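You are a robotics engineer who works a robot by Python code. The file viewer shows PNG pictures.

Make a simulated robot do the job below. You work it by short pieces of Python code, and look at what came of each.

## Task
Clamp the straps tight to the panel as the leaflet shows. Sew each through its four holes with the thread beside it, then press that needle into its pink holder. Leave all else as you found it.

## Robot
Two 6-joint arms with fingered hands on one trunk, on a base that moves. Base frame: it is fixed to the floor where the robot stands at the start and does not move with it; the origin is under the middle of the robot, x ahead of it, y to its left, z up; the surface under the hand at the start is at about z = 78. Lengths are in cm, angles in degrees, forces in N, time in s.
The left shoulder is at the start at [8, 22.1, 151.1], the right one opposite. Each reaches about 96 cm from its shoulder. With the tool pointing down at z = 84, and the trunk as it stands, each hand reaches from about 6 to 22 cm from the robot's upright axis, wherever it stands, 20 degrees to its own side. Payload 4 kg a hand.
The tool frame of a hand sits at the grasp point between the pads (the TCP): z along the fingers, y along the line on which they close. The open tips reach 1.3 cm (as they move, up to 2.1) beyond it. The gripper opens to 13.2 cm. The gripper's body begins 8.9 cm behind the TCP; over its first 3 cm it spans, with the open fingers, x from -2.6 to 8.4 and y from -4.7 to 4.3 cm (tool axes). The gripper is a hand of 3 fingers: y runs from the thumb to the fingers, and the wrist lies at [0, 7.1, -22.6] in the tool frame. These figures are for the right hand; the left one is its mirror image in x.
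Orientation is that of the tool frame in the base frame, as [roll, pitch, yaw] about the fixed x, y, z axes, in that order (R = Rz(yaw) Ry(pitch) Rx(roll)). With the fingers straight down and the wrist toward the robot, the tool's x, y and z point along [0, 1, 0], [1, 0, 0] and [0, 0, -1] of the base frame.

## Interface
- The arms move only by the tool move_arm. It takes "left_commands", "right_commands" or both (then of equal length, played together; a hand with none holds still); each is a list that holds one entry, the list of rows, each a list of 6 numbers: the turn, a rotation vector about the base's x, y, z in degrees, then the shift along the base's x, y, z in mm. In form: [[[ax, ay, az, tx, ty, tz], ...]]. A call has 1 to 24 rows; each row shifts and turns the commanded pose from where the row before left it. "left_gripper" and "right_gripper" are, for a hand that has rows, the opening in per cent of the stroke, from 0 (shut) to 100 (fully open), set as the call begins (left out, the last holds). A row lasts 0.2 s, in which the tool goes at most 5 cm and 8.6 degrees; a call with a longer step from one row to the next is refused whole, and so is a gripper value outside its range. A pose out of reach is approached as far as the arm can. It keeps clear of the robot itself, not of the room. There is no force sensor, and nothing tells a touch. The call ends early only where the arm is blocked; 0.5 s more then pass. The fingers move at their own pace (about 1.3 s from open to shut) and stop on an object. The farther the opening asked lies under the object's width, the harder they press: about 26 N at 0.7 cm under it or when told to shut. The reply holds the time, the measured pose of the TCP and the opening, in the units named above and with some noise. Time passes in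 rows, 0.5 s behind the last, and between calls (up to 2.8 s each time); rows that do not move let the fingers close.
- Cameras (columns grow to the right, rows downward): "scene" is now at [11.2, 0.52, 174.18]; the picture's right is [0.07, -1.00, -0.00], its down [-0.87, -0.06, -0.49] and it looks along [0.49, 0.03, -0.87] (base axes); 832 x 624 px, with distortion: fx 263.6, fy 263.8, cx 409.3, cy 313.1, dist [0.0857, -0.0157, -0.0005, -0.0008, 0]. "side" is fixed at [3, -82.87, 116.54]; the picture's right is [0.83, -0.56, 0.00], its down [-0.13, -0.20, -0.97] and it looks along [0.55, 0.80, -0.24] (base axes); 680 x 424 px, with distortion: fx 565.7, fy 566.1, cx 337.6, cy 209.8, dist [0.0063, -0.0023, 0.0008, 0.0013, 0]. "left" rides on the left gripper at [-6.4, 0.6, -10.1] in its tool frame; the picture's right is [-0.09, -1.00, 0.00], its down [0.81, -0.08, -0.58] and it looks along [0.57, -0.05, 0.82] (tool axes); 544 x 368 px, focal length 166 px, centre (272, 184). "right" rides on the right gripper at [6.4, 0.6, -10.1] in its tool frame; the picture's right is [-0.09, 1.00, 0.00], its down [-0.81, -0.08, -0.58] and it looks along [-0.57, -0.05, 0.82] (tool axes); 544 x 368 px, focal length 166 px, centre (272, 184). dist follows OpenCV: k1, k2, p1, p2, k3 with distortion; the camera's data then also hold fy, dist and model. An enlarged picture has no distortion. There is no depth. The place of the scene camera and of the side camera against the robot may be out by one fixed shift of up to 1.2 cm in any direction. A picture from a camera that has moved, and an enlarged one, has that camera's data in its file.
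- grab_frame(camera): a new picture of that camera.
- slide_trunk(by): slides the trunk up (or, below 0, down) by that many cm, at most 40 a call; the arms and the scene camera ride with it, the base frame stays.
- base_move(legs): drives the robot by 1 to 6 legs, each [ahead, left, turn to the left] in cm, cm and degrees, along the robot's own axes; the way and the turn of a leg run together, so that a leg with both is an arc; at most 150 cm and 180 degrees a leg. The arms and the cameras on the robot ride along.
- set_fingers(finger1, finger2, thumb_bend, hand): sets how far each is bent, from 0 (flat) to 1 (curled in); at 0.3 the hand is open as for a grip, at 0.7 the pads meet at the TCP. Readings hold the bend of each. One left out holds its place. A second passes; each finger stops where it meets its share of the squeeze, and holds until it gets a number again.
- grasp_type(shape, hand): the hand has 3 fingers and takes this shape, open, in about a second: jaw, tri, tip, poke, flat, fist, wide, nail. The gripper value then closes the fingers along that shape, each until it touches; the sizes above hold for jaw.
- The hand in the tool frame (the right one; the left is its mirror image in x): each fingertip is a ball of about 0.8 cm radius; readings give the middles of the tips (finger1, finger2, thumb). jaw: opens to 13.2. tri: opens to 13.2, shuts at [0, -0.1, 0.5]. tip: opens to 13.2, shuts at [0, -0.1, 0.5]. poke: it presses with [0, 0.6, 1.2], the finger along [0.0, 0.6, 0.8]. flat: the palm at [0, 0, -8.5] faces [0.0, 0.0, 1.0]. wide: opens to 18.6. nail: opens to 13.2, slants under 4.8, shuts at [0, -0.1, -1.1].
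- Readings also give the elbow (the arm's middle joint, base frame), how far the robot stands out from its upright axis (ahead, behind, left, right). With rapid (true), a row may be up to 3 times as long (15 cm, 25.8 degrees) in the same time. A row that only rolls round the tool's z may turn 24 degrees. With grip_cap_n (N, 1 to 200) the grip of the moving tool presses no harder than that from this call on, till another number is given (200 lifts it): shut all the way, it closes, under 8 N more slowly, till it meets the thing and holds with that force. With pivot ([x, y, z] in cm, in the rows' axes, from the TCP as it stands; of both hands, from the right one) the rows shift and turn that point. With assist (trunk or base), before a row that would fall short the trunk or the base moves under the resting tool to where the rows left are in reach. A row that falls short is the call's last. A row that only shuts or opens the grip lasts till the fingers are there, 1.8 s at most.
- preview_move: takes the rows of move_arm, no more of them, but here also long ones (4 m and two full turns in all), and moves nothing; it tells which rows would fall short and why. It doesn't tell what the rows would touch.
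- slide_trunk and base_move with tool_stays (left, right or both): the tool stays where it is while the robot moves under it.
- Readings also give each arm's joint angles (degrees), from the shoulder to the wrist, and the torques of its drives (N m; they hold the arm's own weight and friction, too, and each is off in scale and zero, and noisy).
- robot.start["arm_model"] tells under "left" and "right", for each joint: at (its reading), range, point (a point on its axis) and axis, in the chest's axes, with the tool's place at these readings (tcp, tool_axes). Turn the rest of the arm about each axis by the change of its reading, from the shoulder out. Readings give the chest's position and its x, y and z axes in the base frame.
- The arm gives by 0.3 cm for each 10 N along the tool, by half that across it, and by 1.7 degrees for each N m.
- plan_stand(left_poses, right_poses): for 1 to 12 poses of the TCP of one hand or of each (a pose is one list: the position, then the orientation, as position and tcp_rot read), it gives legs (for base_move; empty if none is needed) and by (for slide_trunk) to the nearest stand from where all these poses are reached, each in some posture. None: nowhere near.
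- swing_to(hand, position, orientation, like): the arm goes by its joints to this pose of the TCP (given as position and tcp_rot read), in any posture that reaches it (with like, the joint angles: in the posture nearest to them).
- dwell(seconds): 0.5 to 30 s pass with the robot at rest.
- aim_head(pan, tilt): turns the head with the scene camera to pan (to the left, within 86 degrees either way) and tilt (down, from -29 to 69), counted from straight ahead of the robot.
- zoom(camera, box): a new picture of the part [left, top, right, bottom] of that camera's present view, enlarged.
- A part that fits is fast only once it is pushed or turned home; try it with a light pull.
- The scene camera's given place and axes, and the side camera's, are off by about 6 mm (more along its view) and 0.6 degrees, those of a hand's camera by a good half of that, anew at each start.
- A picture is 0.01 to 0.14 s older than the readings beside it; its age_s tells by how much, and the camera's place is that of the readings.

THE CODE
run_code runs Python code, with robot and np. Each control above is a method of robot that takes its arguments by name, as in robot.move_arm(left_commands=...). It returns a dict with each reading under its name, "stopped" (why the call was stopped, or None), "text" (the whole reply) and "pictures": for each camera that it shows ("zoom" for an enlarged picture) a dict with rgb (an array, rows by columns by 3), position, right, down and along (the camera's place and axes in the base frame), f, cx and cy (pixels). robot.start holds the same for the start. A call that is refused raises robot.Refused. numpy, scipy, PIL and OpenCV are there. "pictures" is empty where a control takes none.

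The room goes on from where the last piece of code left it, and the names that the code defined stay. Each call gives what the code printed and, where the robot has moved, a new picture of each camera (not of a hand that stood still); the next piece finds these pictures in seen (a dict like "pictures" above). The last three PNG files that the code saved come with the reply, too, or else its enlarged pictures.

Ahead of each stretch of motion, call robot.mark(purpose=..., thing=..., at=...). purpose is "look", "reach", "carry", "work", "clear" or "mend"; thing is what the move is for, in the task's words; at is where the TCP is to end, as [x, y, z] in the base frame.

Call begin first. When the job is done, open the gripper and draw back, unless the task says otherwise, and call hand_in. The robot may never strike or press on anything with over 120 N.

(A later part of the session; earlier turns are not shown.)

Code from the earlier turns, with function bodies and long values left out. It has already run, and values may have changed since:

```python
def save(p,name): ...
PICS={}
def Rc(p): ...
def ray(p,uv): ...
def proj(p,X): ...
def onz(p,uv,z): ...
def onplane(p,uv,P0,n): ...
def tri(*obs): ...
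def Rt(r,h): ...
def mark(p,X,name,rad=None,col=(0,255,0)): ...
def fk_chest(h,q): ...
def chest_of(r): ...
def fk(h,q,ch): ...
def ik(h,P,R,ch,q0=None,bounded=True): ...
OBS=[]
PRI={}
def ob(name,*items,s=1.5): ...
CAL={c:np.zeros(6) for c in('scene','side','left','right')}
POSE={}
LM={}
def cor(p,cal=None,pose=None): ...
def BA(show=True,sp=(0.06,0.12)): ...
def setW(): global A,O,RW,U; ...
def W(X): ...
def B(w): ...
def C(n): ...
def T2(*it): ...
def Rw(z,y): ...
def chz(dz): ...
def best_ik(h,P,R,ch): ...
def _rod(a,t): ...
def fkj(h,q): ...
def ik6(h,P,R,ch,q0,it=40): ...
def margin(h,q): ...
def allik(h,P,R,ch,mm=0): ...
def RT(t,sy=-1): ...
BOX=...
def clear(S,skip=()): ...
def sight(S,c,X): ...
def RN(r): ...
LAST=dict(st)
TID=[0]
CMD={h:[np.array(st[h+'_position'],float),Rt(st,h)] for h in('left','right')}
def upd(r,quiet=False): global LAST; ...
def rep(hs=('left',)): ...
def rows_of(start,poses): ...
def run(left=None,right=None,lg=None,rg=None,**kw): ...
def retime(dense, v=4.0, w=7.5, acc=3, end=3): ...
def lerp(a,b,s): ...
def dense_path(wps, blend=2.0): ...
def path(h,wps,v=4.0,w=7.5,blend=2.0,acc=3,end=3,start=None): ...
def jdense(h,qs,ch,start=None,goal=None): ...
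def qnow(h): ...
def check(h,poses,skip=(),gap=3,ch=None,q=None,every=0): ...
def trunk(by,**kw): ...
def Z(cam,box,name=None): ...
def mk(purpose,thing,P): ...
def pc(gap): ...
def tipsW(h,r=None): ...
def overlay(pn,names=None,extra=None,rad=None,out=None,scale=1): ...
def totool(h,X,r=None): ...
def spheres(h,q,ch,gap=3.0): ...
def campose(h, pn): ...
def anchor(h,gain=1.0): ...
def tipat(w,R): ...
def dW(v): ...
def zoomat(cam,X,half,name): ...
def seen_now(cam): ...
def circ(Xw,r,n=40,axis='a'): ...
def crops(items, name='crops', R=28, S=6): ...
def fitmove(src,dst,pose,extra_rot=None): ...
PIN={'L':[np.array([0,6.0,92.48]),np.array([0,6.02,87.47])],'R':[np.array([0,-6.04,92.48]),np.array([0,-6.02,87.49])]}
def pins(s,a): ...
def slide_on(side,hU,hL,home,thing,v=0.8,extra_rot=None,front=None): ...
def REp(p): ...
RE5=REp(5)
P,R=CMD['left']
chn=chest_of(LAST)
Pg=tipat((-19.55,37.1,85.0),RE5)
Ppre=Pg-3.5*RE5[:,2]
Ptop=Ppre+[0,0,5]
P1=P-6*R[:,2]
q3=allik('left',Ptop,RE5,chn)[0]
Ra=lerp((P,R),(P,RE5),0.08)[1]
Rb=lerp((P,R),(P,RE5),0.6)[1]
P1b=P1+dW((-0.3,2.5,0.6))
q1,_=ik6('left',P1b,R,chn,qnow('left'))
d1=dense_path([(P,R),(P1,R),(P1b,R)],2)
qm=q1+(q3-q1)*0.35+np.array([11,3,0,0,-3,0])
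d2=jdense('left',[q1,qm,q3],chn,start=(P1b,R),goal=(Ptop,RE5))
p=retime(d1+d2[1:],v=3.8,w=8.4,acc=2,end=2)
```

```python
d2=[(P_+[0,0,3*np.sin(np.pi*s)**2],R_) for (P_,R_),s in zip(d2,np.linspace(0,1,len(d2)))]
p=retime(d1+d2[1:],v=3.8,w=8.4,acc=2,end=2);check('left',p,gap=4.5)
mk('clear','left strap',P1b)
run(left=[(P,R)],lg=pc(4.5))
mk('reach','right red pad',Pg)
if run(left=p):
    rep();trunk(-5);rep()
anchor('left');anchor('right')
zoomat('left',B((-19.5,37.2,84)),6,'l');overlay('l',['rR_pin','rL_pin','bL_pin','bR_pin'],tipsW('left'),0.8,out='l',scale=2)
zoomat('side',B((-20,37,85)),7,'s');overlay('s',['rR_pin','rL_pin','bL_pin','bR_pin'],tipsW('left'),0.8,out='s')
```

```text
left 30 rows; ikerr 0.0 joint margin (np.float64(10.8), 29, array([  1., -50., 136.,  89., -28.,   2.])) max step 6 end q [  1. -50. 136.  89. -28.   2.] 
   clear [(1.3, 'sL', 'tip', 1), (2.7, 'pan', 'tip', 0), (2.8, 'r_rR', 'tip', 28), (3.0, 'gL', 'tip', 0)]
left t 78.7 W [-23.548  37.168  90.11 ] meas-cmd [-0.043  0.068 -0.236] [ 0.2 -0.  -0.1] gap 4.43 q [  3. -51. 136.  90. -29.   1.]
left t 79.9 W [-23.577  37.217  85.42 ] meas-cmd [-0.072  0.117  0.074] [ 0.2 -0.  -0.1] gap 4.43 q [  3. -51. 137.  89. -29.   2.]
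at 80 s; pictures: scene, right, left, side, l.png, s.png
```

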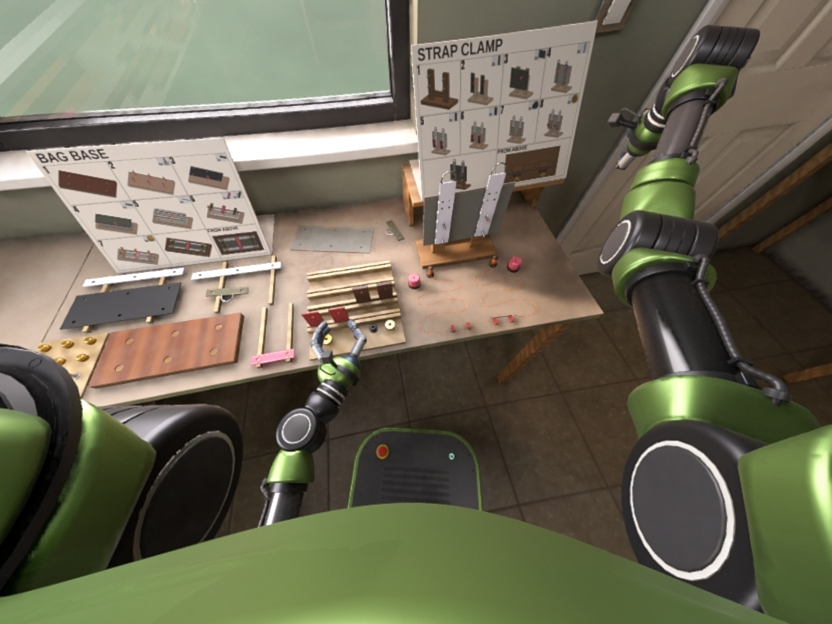

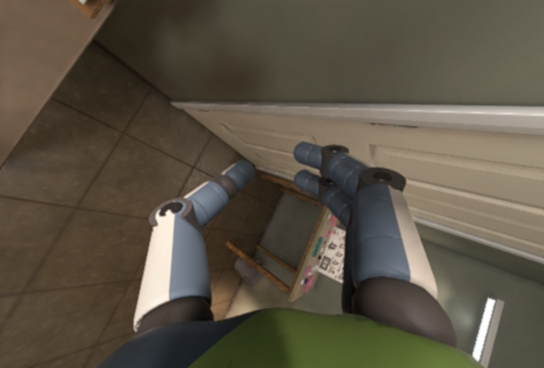

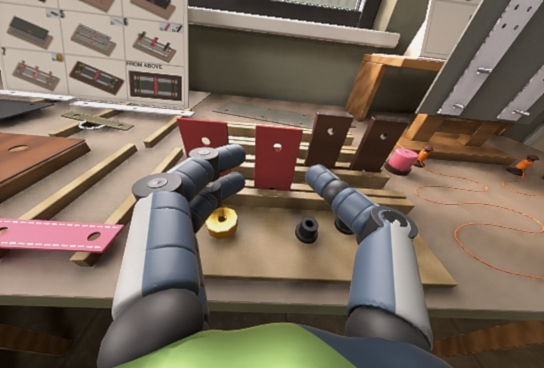

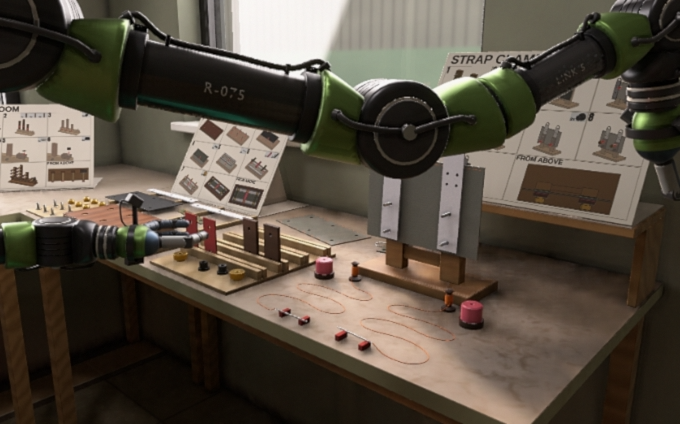

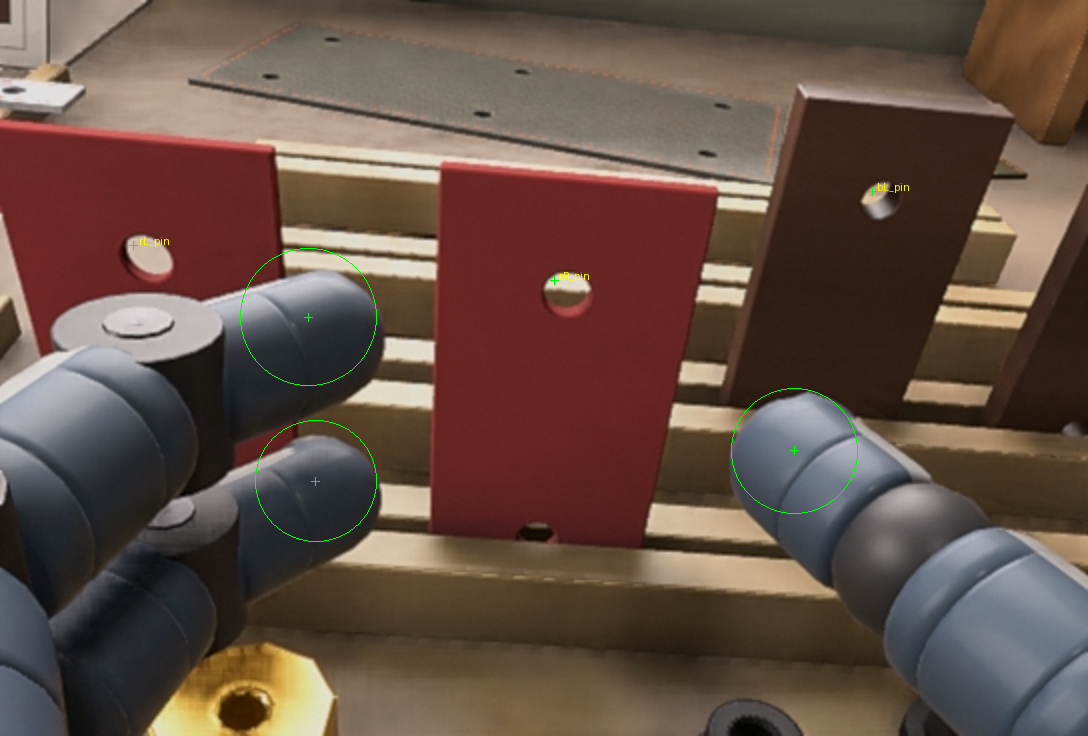

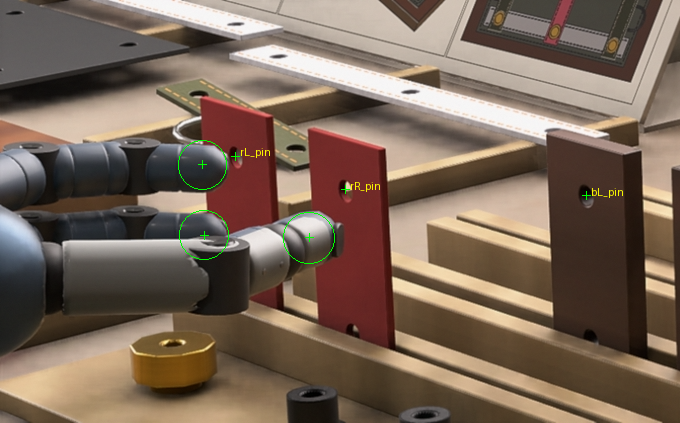

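```python
for n,uv in dict(rR_pin=(283.5,147.5),rL_pin=(73.5,129),bL_pin=(440,100),nutL=(121.5,354),gp1=(361,52.5),gp2=(353.3,76.7)).items(): ob(n,('l',uv),s=1)
for n,uv in dict(rR_pin=(346,191),rL_pin=(236,157),bL_pin=(587,196),nutL=(174,343)).items(): ob(n,('s',uv),s=1)
def tipobs(h,pn,uvs,r=None,s=2):
    r=r or LAST;p=dict(PICS[pn]);p['key']=None;p['cam']=h
    T=np.array(r[h+'_fingertips']);T[:,0]=np.array([1.2,-1.2,0])*(1 if h=='right' else -1);T[:2,1]=T[:2,1].mean();T[:,2]=[.5,.5,.42]
    Xs=np.array(r[h+'_position'])+T@Rt(r,h).T
    for i,uv in enumerate(uvs):
        if uv is None: continue
        n='tt_%s_%d_%d'%(h,len(OBS),i);PRI[n]=(Xs[i],0.05);OBS.append((n,p,np.array(uv,float),s))
def BA(show=False,sp=(0.08,0.12)):
    from scipy.sparse import lil_matrix
    cams=list(CAL); names=sorted({o[0] for o in OBS}); keys=sorted({o[1]['key'] for o in OBS if o[1]['cam']!='side' and o[1]['key']})
    for n in names:
        if n not in LM:
            oo=[(cor(o[1]),o[2]) for o in OBS if o[0]==n]
            LM[n]=PRI[n][0].copy() if n in PRI else tri(*oo)[0]
    x0=np.r_[np.concatenate([CAL[c] for c in cams]),np.concatenate([POSE.get(k,np.zeros(6)) for k in keys]),np.concatenate([LM[n] for n in names])]
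    o1=24;o2=24+6*len(keys); ni={n:i for i,n in enumerate(names)}; ki={k:i for i,k in enumerate(keys)}
    groups={}
    for j,o in enumerate(OBS): groups.setdefault(id(o[1]),[]).append(j)
    pr=[n for n in names if n in PRI]
    UV=np.array([o[2] for o in OBS]);SG=np.array([o[3] for o in OBS])[:,None];LI=np.array([ni[o[0]] for o in OBS])
    sg=np.r_[[.6]*3,[.5]*3,[.6]*3,[.5]*3,[.25]*3,[.3]*3,[.25]*3,[.3]*3]
    sk=np.concatenate([[sp[0]]*3+[sp[1]]*3 if k[0]!='scene' else [.05]*3+[.04]*3 for k in keys])
    def f(x):
        res=np.zeros((len(OBS),2)); L=x[o2:].reshape(-1,3)
        for js in groups.values():
            p=OBS[js[0]][1]; c=cams.index(p['cam'])
            q=cor(p,x[6*c:6*c+6],x[o1+6*ki[p['key']]:o1+6*ki[p['key']]+6] if p['key'] in ki else np.zeros(6))
            res[js]=np.atleast_2d(proj(q,L[LI[js]]))
        return np.r_[((res-UV)/SG).ravel(),x[:24]/sg,x[o1:o2]/sk,np.concatenate([(L[ni[n]]-PRI[n][0])/PRI[n][1] for n in pr])]
    m=2*len(OBS);Sp=np.zeros((m+o2+3*len(pr),len(x0)),bool)
    for j,o in enumerate(OBS):
        c=cams.index(o[1]['cam']);Sp[2*j:2*j+2,6*c:6*c+6]=1;Sp[2*j:2*j+2,o2+3*LI[j]:o2+3*LI[j]+3]=1
        if o[1]['key'] in ki: k=o1+6*ki[o[1]['key']];Sp[2*j:2*j+2,k:k+6]=1
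    Sp[m+np.arange(o2),np.arange(o2)]=1
    for i,n in enumerate(pr): Sp[m+o2+3*i+np.arange(3),o2+3*ni[n]+np.arange(3)]=1
    col=np.r_[np.tile(np.arange(6),4),6+np.tile(np.arange(6),len(keys)),12+np.tile(np.arange(3),len(names))]
    x=x0
    for it in range(8):
        r=f(x);J=np.zeros(Sp.shape)
        for g in range(15):
            d=(f(x+1e-5*(col==g))-r)/1e-5;J[:,col==g]=d[:,None]*Sp[:,col==g]
        w=1/(1+(r/2)**2)**.25;x=x-np.linalg.solve((J*w[:,None]).T@(J*w[:,None])+1e-6*np.eye(len(x)),(J*w[:,None]).T@(r*w))
    for i,c in enumerate(cams): CAL[c]=x[6*i:6*i+6]
    for k,i in ki.items(): POSE[k]=x[o1+6*i:o1+6*i+6]
    for n,i in ni.items(): LM[n]=x[o2+3*i:o2+3*i+3]
    r=f(x)[:m].reshape(-1,2);print('rms',np.sqrt((r**2).mean()).round(2))
    for c in cams: print(c,CAL[c])
    for j in np.argsort(-np.linalg.norm(r,axis=1))[:3]: print('  worst',OBS[j][0],OBS[j][1]['key'],r[j]*OBS[j][3])
tipobs('left','l',[(160,168),(161,247),(398.5,230)],s=3)
CAL0={c:v.copy() for c,v in CAL.items()};LM0={k:v.copy() for k,v in LM.items()}
BA()
for k,v in POSE.items(): print(k,RW.T@v[:3],RW.T@v[3:])
for n in('LUt','LLt','RUt','RLt','rR_pin','rL_pin','bL_pin','bR_pin'): print(n,W(LM[n]),W(LM[n])-W(LM0[n]))
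overlay('l',['rR_pin','rL_pin','bL_pin','bR_pin'],tipsW('left')+POSE[('left',TID[0])][:3],0.8,out='l',scale=2)
```

```text
rms 0.37
scene [-0.489 -0.111 -0.373 -0.156 -0.501  0.705]
side [-0.157  0.061  0.629 -0.247 -0.174 -0.223]
left [-0.287 -0.048 -0.11  -0.012  0.081 -0.114]
right [-0.081  0.147 -0.211 -0.307  0.026 -0.284]
  worst pan_UR ('left', 0) [7.165 3.253]
  worst t0_Lth ('side', 0) [-3.233 -2.855]
  worst pan_pinU ('left', 0) [ 7.068 -0.889]
('left', 0) [-0.043  0.111  0.02 ] [ 0.085 -0.035  0.088]
('right', 0) [-0.008  0.002  0.025] [-0.035  0.034  0.036]
('scene', 0) [0.015 0.005 0.003] [ 0.002 -0.013  0.004]
('scene', 2) [-0.015 -0.002 -0.001] [ 0.002  0.014 -0.006]
('left', 2) [ 0.027 -0.027 -0.011] [ 0.015 -0.023  0.015]
('left', 5) [-0.019  0.008 -0.006] [ 0.021  0.004 -0.02 ]
('left', 31) [-0.008  0.049  0.005] [-0.016 -0.035 -0.013]
LUt [-3.459  5.949 92.47 ] [ 0.02  -0.042 -0.009]
LLt [-3.423  5.98  87.453] [ 0.022 -0.046 -0.011]
RUt [-3.435 -6.081 92.497] [ 0.041 -0.041  0.002]
RLt [-3.404 -6.065 87.517] [ 0.041 -0.045  0.001]
rR_pin [-19.614  37.123  85.555] [-0.022 -0.082 -0.078]
rL_pin [-19.67   43.42   85.573] [-0.027 -0.077 -0.065]
bL_pin [-14.566  30.833  85.539] [-0.011 -0.072 -0.034]
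bR_pin [-14.551  24.52   85.573] [-0.012 -0.067 -0.024]
at 80 s; pictures: l.png
```

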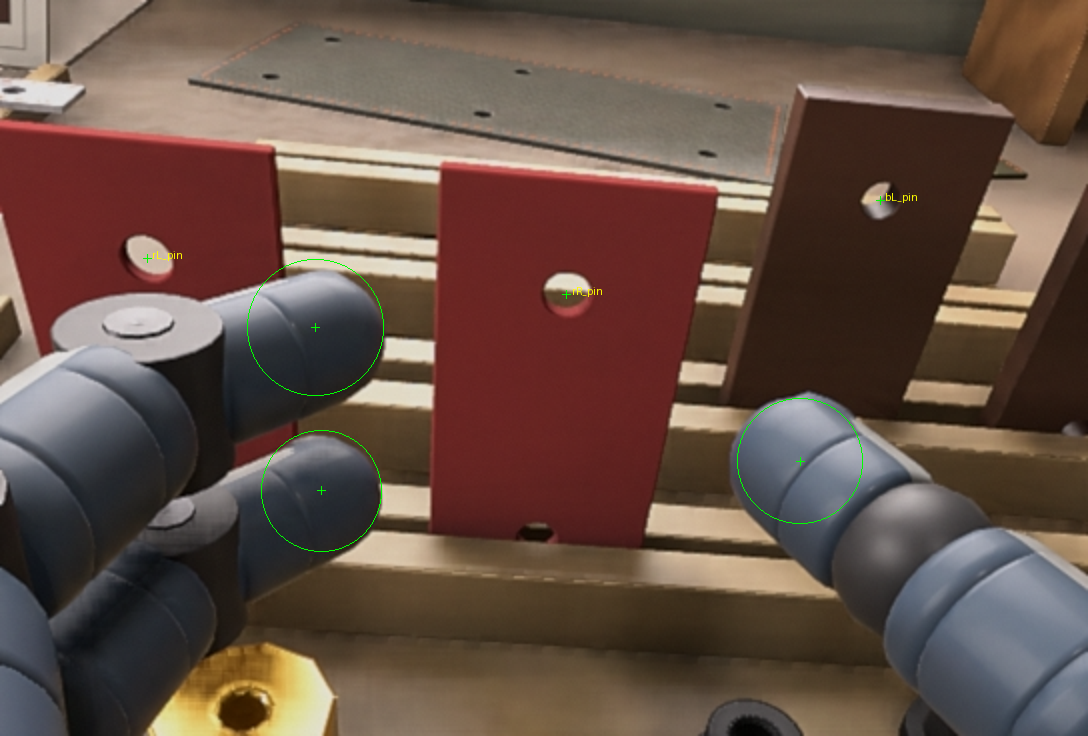

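```python
def setpins():
    for s in 'LR': PIN[s]=[np.r_[0,W(LM[s+'Ut'])[1:]],np.r_[0,W(LM[s+'Lt'])[1:]]]
setpins()
CMD['left'][0]=CMD['left'][0]+POSE[('left',TID[0])][:3]
Pg=tipat((-19.52,37.0,85.0),RE5)
mk('reach','right red pad',Pg)
run(left=path('left',[(Pg-2*RE5[:,2],RE5),(Pg,RE5)],v=1.4,acc=2,end=2));rep()
zoomat('left',B((-19.5,37.2,84)),6,'l0')
run(left=[tuple(CMD['left'])],lg=0,grip_cap_n=14);rep();print(LAST['left_fingertips'])
zoomat('left',B((-19.5,37.2,84)),6,'l');zoomat('scene',B((-19.5,37.2,84)),6,'h')
```

```text
left t 81.9 W [-19.892  36.92   84.93 ] meas-cmd [ 0.097 -0.08  -0.111] [ 0.2 -0.  -0.1] gap 4.43 q [  5. -44. 134.  82. -32.  10.]
left t 82.9 W [-19.913  36.915  84.92 ] meas-cmd [ 0.075 -0.085 -0.121] [ 0.2 -0.  -0.1] gap 3.73 q [  5. -44. 134.  82. -32.  10.]
[[-1.21, 2.56, 0.46], [1.17, 2.6, 0.51], [-0.05, -2.63, 0.26]]
at 83 s; pictures: scene, left, side, l0.png, l.png, h.png
```

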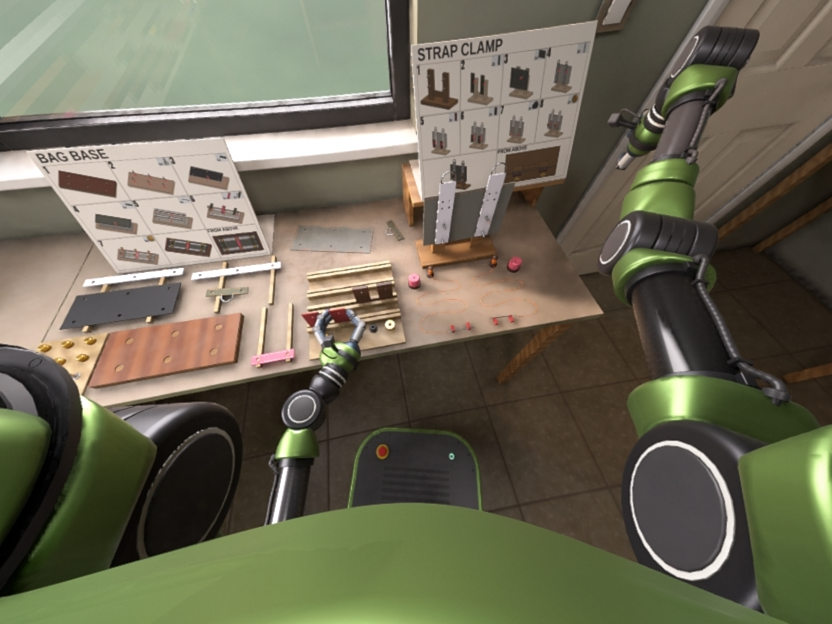

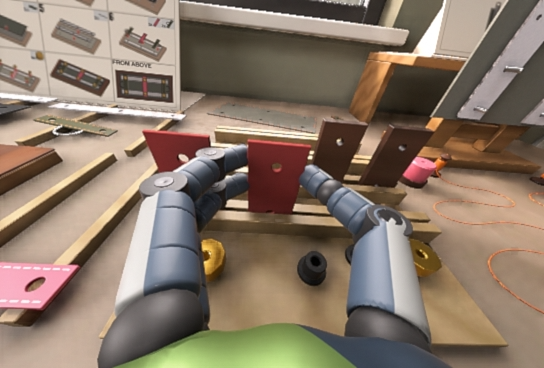

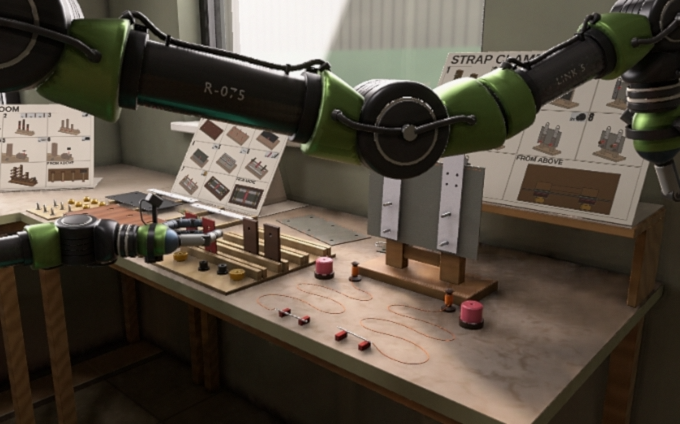

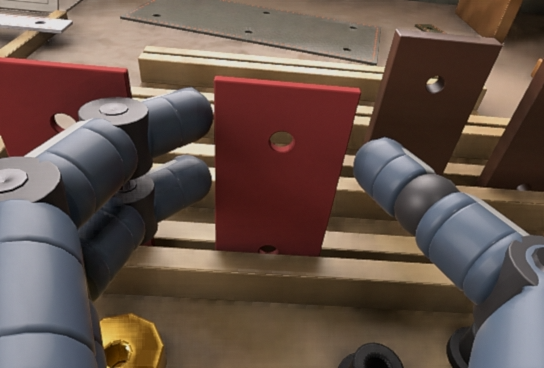

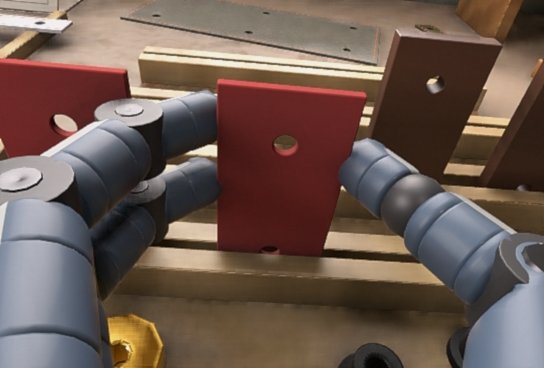

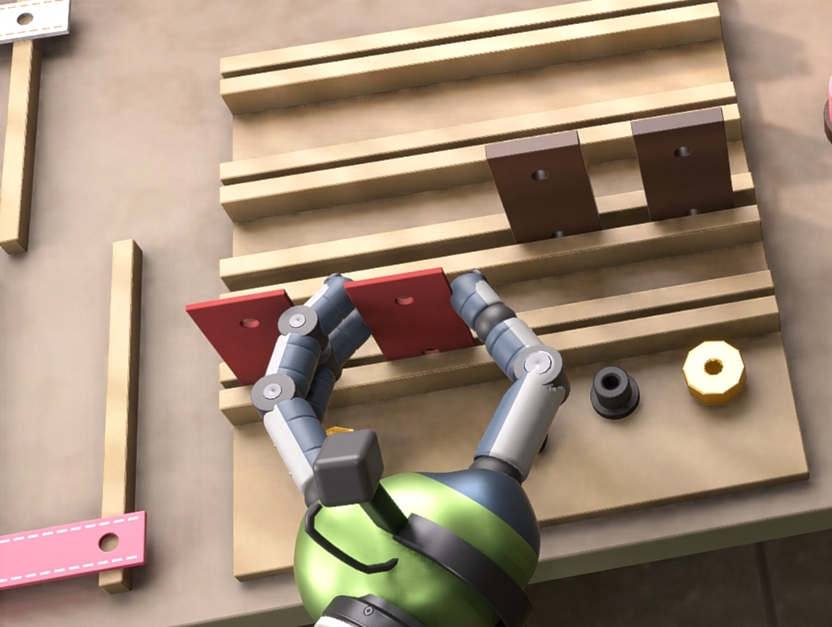

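```python
G,R=CMD['left'];G=G.copy()
d=np.array([-4.7,-6.08,92.5])-np.array([-19.75,37.05,85.55]);Pe=G+dW(d)
p=path('left',[(G+dW((0,0,4.5)),R),(G+dW((0,-6,7.5)),R),(G+dW((2,-19,7.3)),R),(Pe+dW((-5,1,0)),R),(Pe,R)],v=3.8,blend=[2,3,7,3.5],acc=4,end=4)
check('left',p,gap=3.7,skip=('r_rR',))
mk('carry','right red pad',Pe)
run(left=p);rep();print(LAST['left_fingertips'])
X=B((-4.5,-6,90))
zoomat('side',X,6,'s');zoomat('scene',X,5,'h');zoomat('left',X,5,'l')
```

```text
left 17 rows; ikerr 0.0 joint margin (np.float64(2.7), 3, array([-17., -40., 144.,  28., -20.,  66.])) max step 34 end q [-46.  23.  85. -44. -29. 135.] 
   clear [(0.5, 'r_rL', 'tip', 0), (1.9, 'pan', 'tip', 16), (2.3, 'sR', 'tip', 16), (3.0, 'gR', 'tip', 16)]
left t 87.0 W [-4.953 -6.256 91.81 ] meas-cmd [-0.015 -0.126 -0.181] [ 0.2 -0.2 -0. ] gap 0.01 q [-46.  22.  86. -44. -29. 134.]
[[-1.21, 0.22, 0.4], [1.17, 0.26, 0.39], [0.08, -0.28, 0.22]]
at 87 s; pictures: scene, left, side, s.png, h.png, l.png
```

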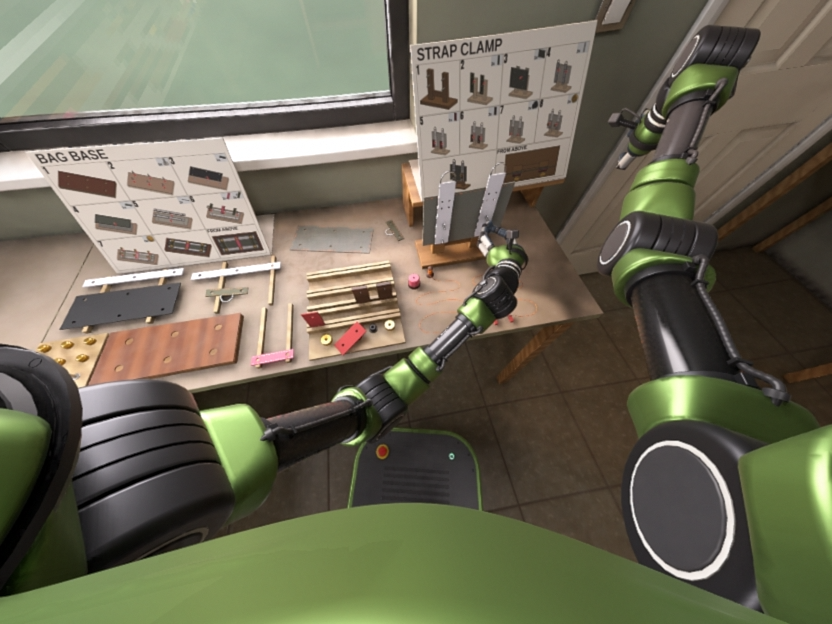

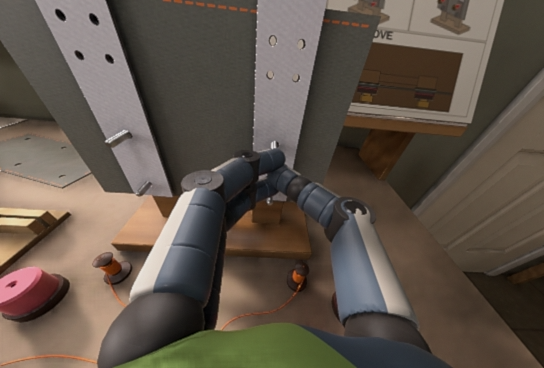

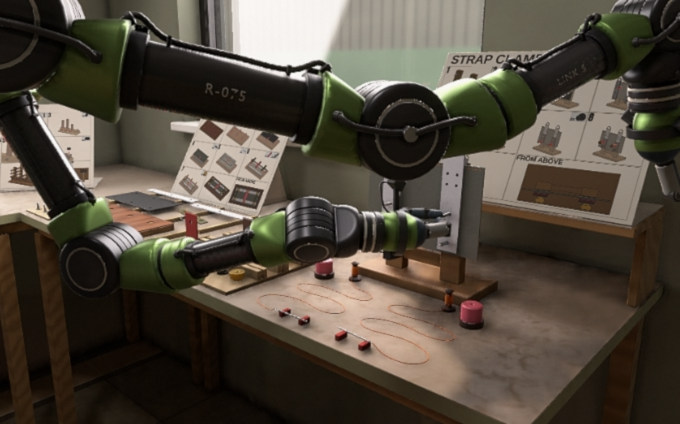

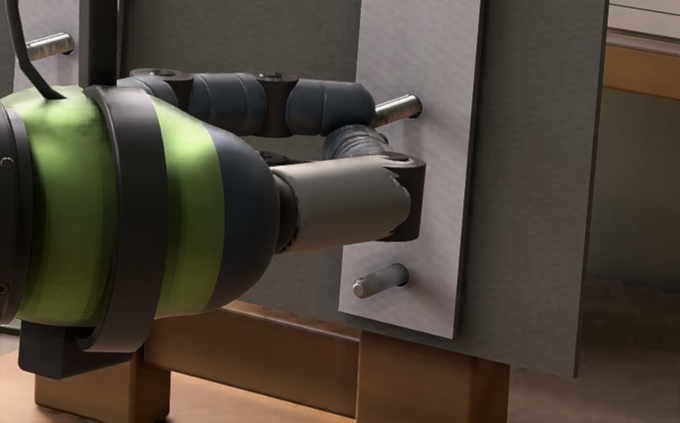

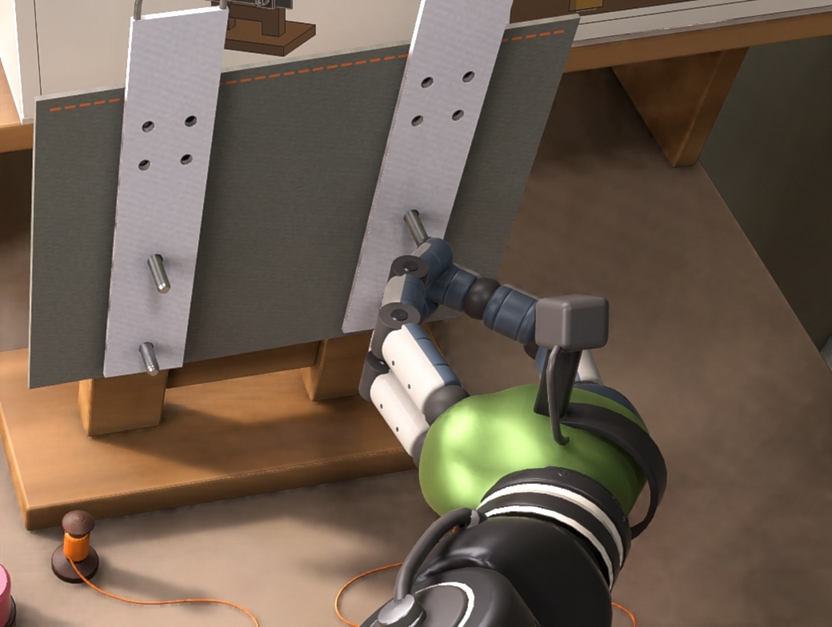

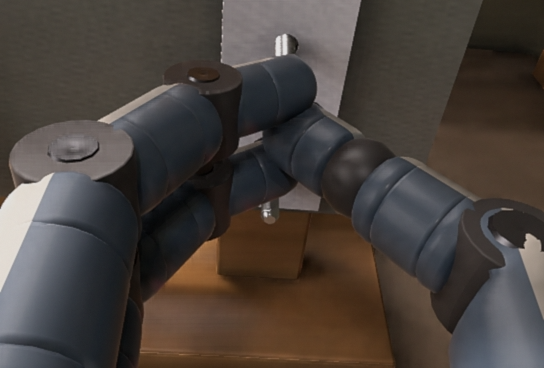

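```python
X=B((-24,35,80))
zoomat('scene',X,7,'h');zoomat('side',X,7,'s')
print(LAST['left_fingertips'],LAST['left_bend'])
```

```text
[[-1.21, 0.22, 0.4], [1.17, 0.26, 0.39], [0.08, -0.28, 0.22]] [0.72, 0.72, 0.71]
at 87 s; pictures: h.png, s.png
```

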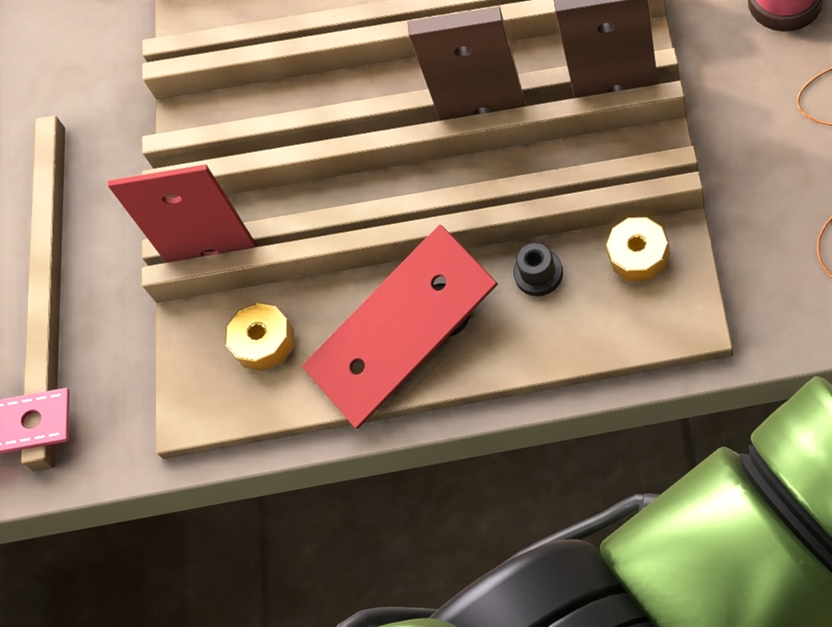

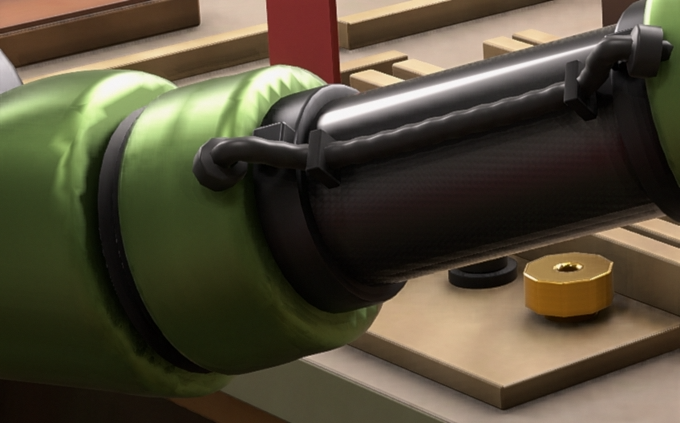

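```python
PICS['fall_h']=PICS['h']
BOX.pop('r_rR');BOX['fallen']=((-28,-20.5),(31,40),(78,81.6))
RE2=REp(2)
Pg=tipat((-19.62,43.42,85.0),RE2)
P,R=CMD['left']
p=path('left',[(P+dW((-6,2,0)),R),(B((-17,18,91)),R),(B((-21.5,33,88)),R),(Pg+dW((-3.5,-1,0.3)),RE2),(Pg-2.0*RE2[:,2],RE2)],v=3.8,blend=[3,7,5,1.5],acc=3,end=3)
check('left',p,gap=4.8,every=2)
mk('reach','right red pad',Pg)
run(left=p,lg=pc(4.9));rep()
zoomat('left',B((-19.5,43.4,84)),6,'l');zoomat('left',B((-24,35.5,80)),6,'fall_l');zoomat('side',B((-23,38,82)),7,'fall_s')
```

```text
0 [-6.1 -5.7 92. ] [-47.  21.  87. -44. -30. 135.] [(3.1, 'pan', 'tip'), (3.6, 'sR', 'tip')]
   2 [-11.2  -2.5  91.9] [-50.  14.  99. -45. -35. 135.] [(8.2, 'pan', 'tip'), (8.6, 'sR', 'tip')]
   4 [-13.4   4.7  91.6] [-49.   3. 112. -40. -36. 130.] [(9.2, 'table', 'box'), (9.4, 'spoolL', 'tip')]
   6 [-15.3  11.9  91.3] [-46.  -8. 123. -36. -34. 126.] [(6.3, 'r_bR', 'tip'), (8.6, 'holdL', 'tip')]
   8 [-17.4  19.1  90.6] [-41. -20. 132. -32. -29. 123.] [(2.3, 'r_bR', 'tip'), (6.2, 'r_bL', 'tip')]
   10 [-19.5  26.2  89.4] [-33. -33. 137. -21. -19. 113.] [(3.7, 'r_bL', 'tip'), (4.0, 'r_bR', 'tip')]
   12 [-21.5  33.3  87.8] [-15. -44. 139.  54. -14.  39.] [(4.0, 'r_rL', 'tip'), (4.1, 'fallen', 'tip')]
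   14 [-23.1  40.4  85.9] [ 27. -49. 136.  90. -53.  -1.] [(2.1, 'r_rL', 'tip'), (3.4, 'fallen', 'finger')]
   16 [-22.1  43.4  85.1] [ 42. -45. 133.  89. -69.  -0.] [(1.3, 'r_rL', 'tip'), (2.4, 'rack', 'tip')]
left 17 rows; ikerr 0.0 joint margin (np.float64(8.1), 12, array([-15., -44., 139.,  54., -14.,  39.])) max step 54 end q [ 42. -45. 133.  89. -69.  -0.] 
   clear [(1.3, 'r_rL', 'tip', 16), (2.3, 'r_bR', 'tip', 8), (2.4, 'rack', 'tip', 16), (2.5, 'fallen', 'finger', 16)]
left t 91.2 W [-22.474  37.893  86.27 ] meas-cmd [-0.385 -5.527  1.184] [-0.   1.3  0.1] gap 4.97 q [  9. -49. 137.  89. -35.   2.]
at 91 s; pictures: scene, left, side, l.png, fall_l.png, fall_s.png
```

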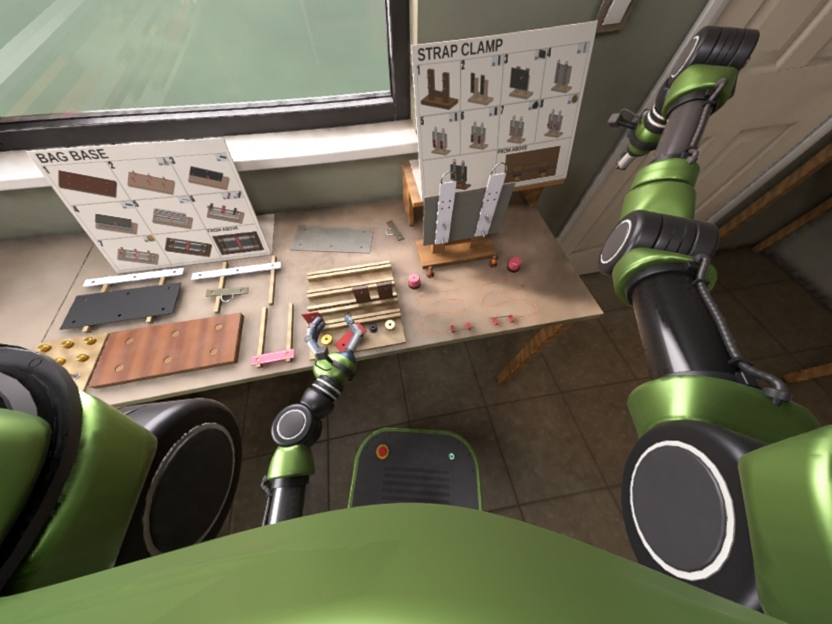

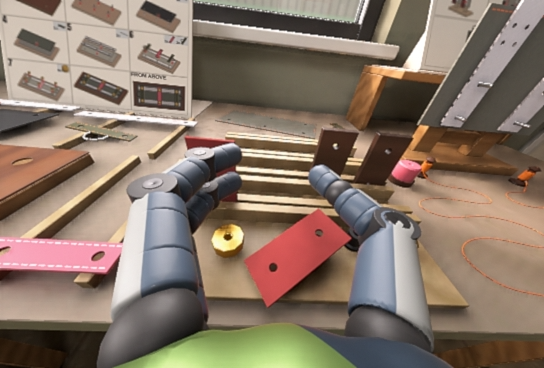

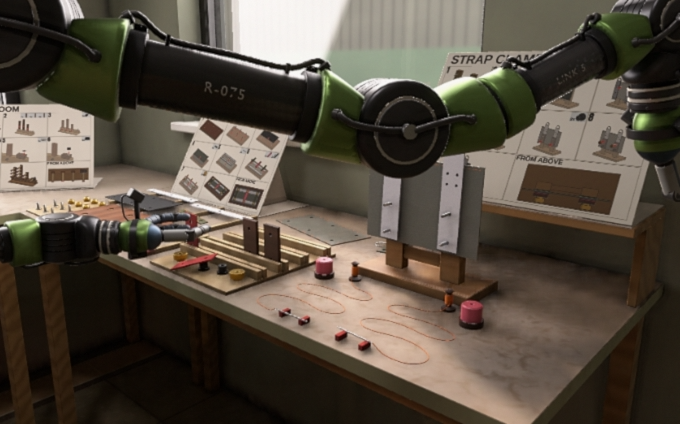

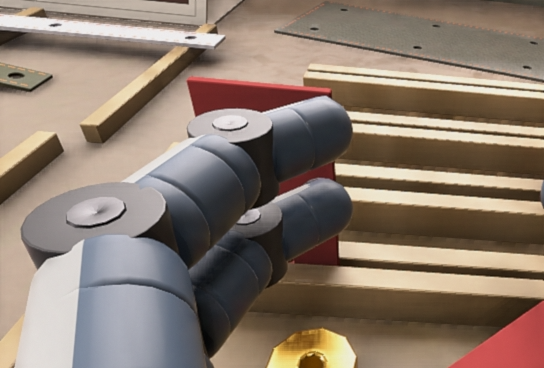

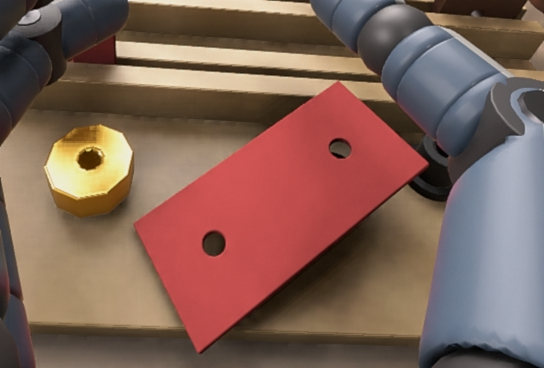

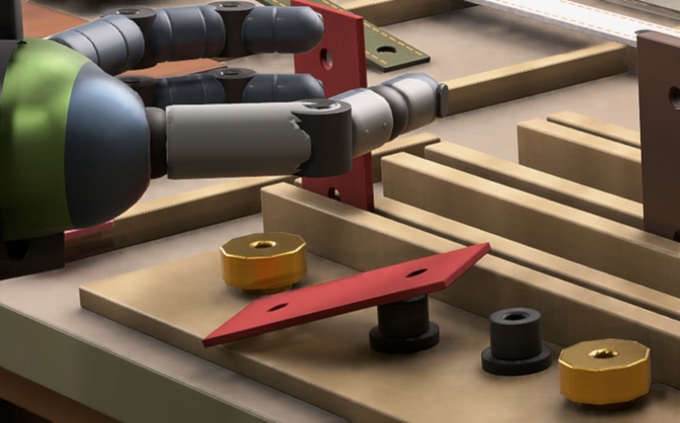

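```python
print(LAST['text'])
print(robot.preview_move(left_commands=[[[0,0,0,0,0,0]]])['text'])
print(tipsW('left'))
F=[]
for nm,a,b,c in[('far-left',(441,225),(339,81),None),('far-right',(497,283),(429,163),(489,242)),('near-right',(358,427),(198,352),(203,340)),('near-left',(303,365),(133,224),None),('hole far',(438,282),(340,148),(416,272)),('hole near',(357,366),(213.5,243),(278,306.5))]:
    o=[('fall_h',a),('fall_l',b)]+([('fall_s',c)] if c else []);w,e=T2(*o);print(nm,w,e);F.append(w)
F=np.array(F)
```

```text
t: 91.2
left_position: [39.74, 21.73, 86.27]
left_tcp_rot: [-179.4, 86.7, -165.5]
left_finger_gap: 4.97
left_shape: jaw
left_bend: [0.55, 0.55, 0.55]
left_fingertips: [[-1.14, 3.26, 0.49], [1.18, 3.34, 0.53], [-0.03, -3.33, 0.42]]
left_joint angles: [8.8, -49.4, 0.0, 137.3, 88.8, -35.0, 1.9]
left_joint torques: [4.52, -6.77, 0.59, 9.41, 0.17, -0.02, -0.22]
left_elbow: [-17.46, 17.74, 92.68]
left hand out of reach, approached as far as the arm can: row 15 (row 15: the arm would meet the robot's body; short by 2.5 cm and 1.0 degrees)
right_position: [85.12, -49.86, 101.89]
right_tcp_rot: [129.1, -1.0, 65.7]
right_finger_gap: 2.92
right_shape: jaw
right_bend: [0.61, 0.61, 0.61]
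right_fingertips: [[1.2, 2.34, 0.5], [-1.25, 2.34, 0.5], [0.01, -2.46, 0.37]]
right_joint angles: [19.2, 69.2, 0.0, 46.8, 0.1, -104.9, 5.1]
right_joint torques: [0.56, 27.75, 0.57, 7.68, -0.01, 0.17, -0.05]
right_elbow: [42.33, -34.35, 110.07]
left joints allow a turn about the tool's z of: [60.0, -40.0]
trunk travel left (down, up): [-45.4, 38.6]
robot x, y, heading: [0.15, -0.29, -0.2]
stands out: [88.7, 29.0, 30.2, 52.9]
chest position: [0.26, -0.02, 120.04]
chest axes: [[1.0, 0.0, -0.002], [0.0, 1.0, 0.0005], [0.002, -0.0005, 1.0]]
head pan, tilt: [3.7, 60.1]
every row is in reach
left fingertips at the last pose, as now bent (base frame): [[39.5, 25.1, 87.6], [39.4, 25.1, 85.2], [40.9, 18.6, 86.5]]
[[39.495 25.028 87.378]
 [39.385 25.082 85.059]
 [40.949 18.599 86.278]]
far-left [-20.825  33.045  81.768] [0.005 0.005]
far-right [-23.579  30.669  82.004] [0.625 0.556 1.163]
near-right [-28.431  37.754  79.069] [0.021 0.014 0.035]
near-left [-25.195  39.892  79.269] [0.014 0.014]
hole far [-23.26   33.434  81.101] [0.07  0.071 0.06 ]
hole near [-25.849  37.454  79.617] [0.055 0.058 0.035]
at 91 s; pictures: scene, side
```

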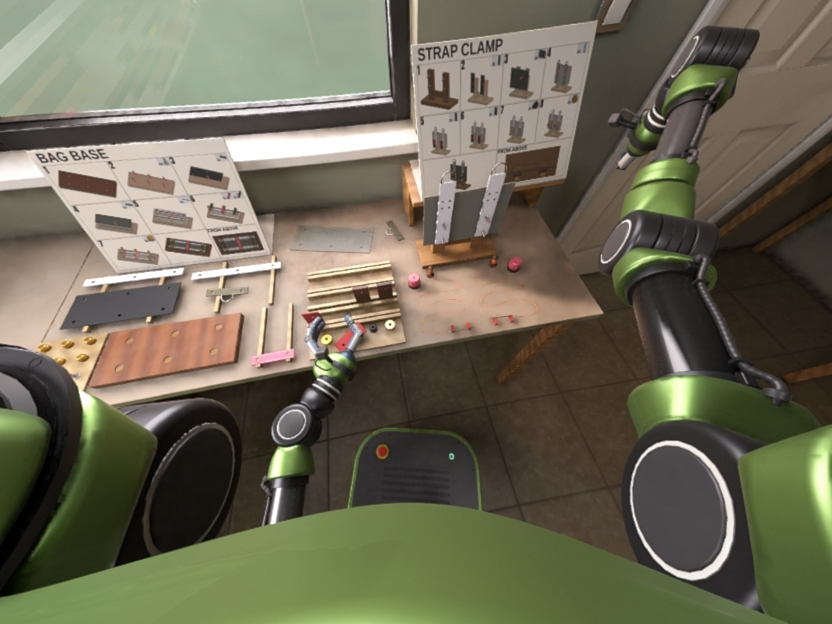

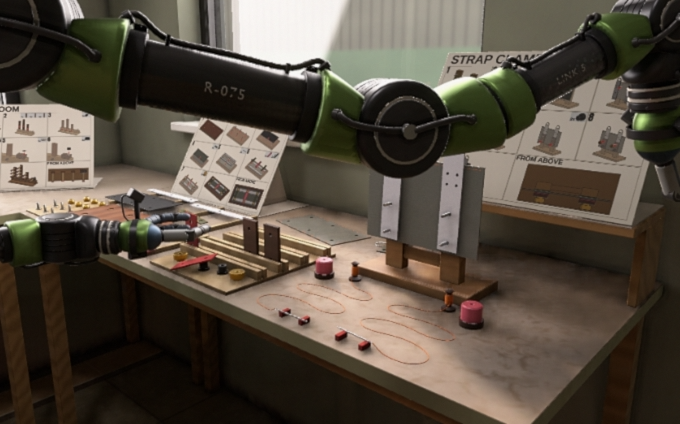

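```python
_run0=run
def run(left=None,right=None,lg=None,rg=None,**kw):
    ps={h:list(p) for h,p in(('left',left),('right',right)) if p is not None}; n=max(len(p) for p in ps.values())
    for h in ps: ps[h]+=[ps[h][-1]]*(n-len(ps[h]))
    k=-(-n//24); cuts=np.linspace(0,n,k+1).round().astype(int)
    for i,j in zip(cuts[:-1],cuts[1:]):
        a=dict(kw)
        for h in ps: a[h+'_commands']=[rows_of(CMD[h],ps[h][i:j])]
        pv=robot.preview_move(**{k_:v for k_,v in a.items() if k_.endswith('_commands')})
        if 'fall short' in pv['text']: raise RuntimeError('preview: '+pv['text'])
        if i==0:
            if lg is not None: a['left_gripper']=float(lg)
            if rg is not None: a['right_gripper']=float(rg)
        r=robot.move_arm(**a)
        for h in ps: CMD[h]=[ps[h][j-1][0].copy(),ps[h][j-1][1].copy()]
        upd(r)
        if r.get('stopped') or 'out of reach' in r['text']:
            for h in ps: anchor(h)
            raise RuntimeError(r['text'])
    return True
d=dW((-0.8,6.5,0))
mk('reach','right red pad',Pg)
r=robot.base_move(legs=[[float(d[0]),float(d[1]),0]]);upd(r);anchor('left');anchor('right');rep(('left','right'));print(r['text'])
Z('scene',[420,190,560,300],'h');overlay('h',['LUt','LLt','RUt','RLt','holdL','holdR','spoolL','spoolR'],out='h')
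zoomat('left',B((-19.5,43.4,84)),6,'l');overlay('l',['rL_pin','nutL','bL_pin','gp1','gp2'],tipsW('left'),0.8,out='l',scale=2)
zoomat('side',B((-21,42,84)),7,'s');overlay('s',['rL_pin','nutL'],tipsW('left'),0.8,out='s')
```

```text
left t 93.0 W [-23.319  44.31   86.34 ] meas-cmd [0. 0. 0.] [0. 0. 0.] gap 4.97 q [  9. -49. 137.  89. -35.   2.]
right t 93.0 W [  3.983 -36.086 101.91 ] meas-cmd [0. 0. 0.] [-0.  0. -0.] gap 2.92 q [  19.   69.   47.    0. -105.    5.]
t: 93.0
left_position: [37.39, 27.76, 86.34]
left_tcp_rot: [178.9, 86.7, -167.2]
left_finger_gap: 4.97
left_shape: jaw
left_bend: [0.55, 0.55, 0.55]
left_fingertips: [[-1.14, 3.26, 0.49], [1.18, 3.34, 0.53], [-0.03, -3.33, 0.42]]
left_joint angles: [8.7, -49.4, 0.0, 137.3, 88.7, -34.9, 2.0]
left_joint torques: [4.36, -7.59, 0.69, 9.3, 0.35, 0.12, -0.32]
left_elbow: [-20.11, 24.51, 92.79]
right_position: [83.07, -43.81, 101.91]
right_tcp_rot: [129.2, -1.2, 65.8]
right_finger_gap: 2.92
right_shape: jaw
right_bend: [0.61, 0.61, 0.61]
right_fingertips: [[1.2, 2.34, 0.5], [-1.25, 2.34, 0.5], [0.01, -2.46, 0.37]]
right_joint angles: [19.2, 69.2, 0.0, 46.8, 0.1, -104.9, 5.1]
right_joint torques: [0.47, 27.11, 0.58, 7.66, 0.05, 0.16, -0.08]
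right_elbow: [40.06, -28.07, 110.25]
trunk travel left (down, up): [-45.3, 38.7]
robot x, y, heading: [-2.12, 6.0, -0.0]
stands out: [88.7, 29.0, 30.1, 53.0]
chest position: [-2.07, 5.93, 120.16]
chest axes: [[1.0, -0.0001, -0.0022], [0.0001, 1.0, 0.0013], [0.0022, -0.0013, 1.0]]
head pan, tilt: [3.7, 60.1]
at 93 s; pictures: scene, right, left, side, h.png, l.png, s.png
```

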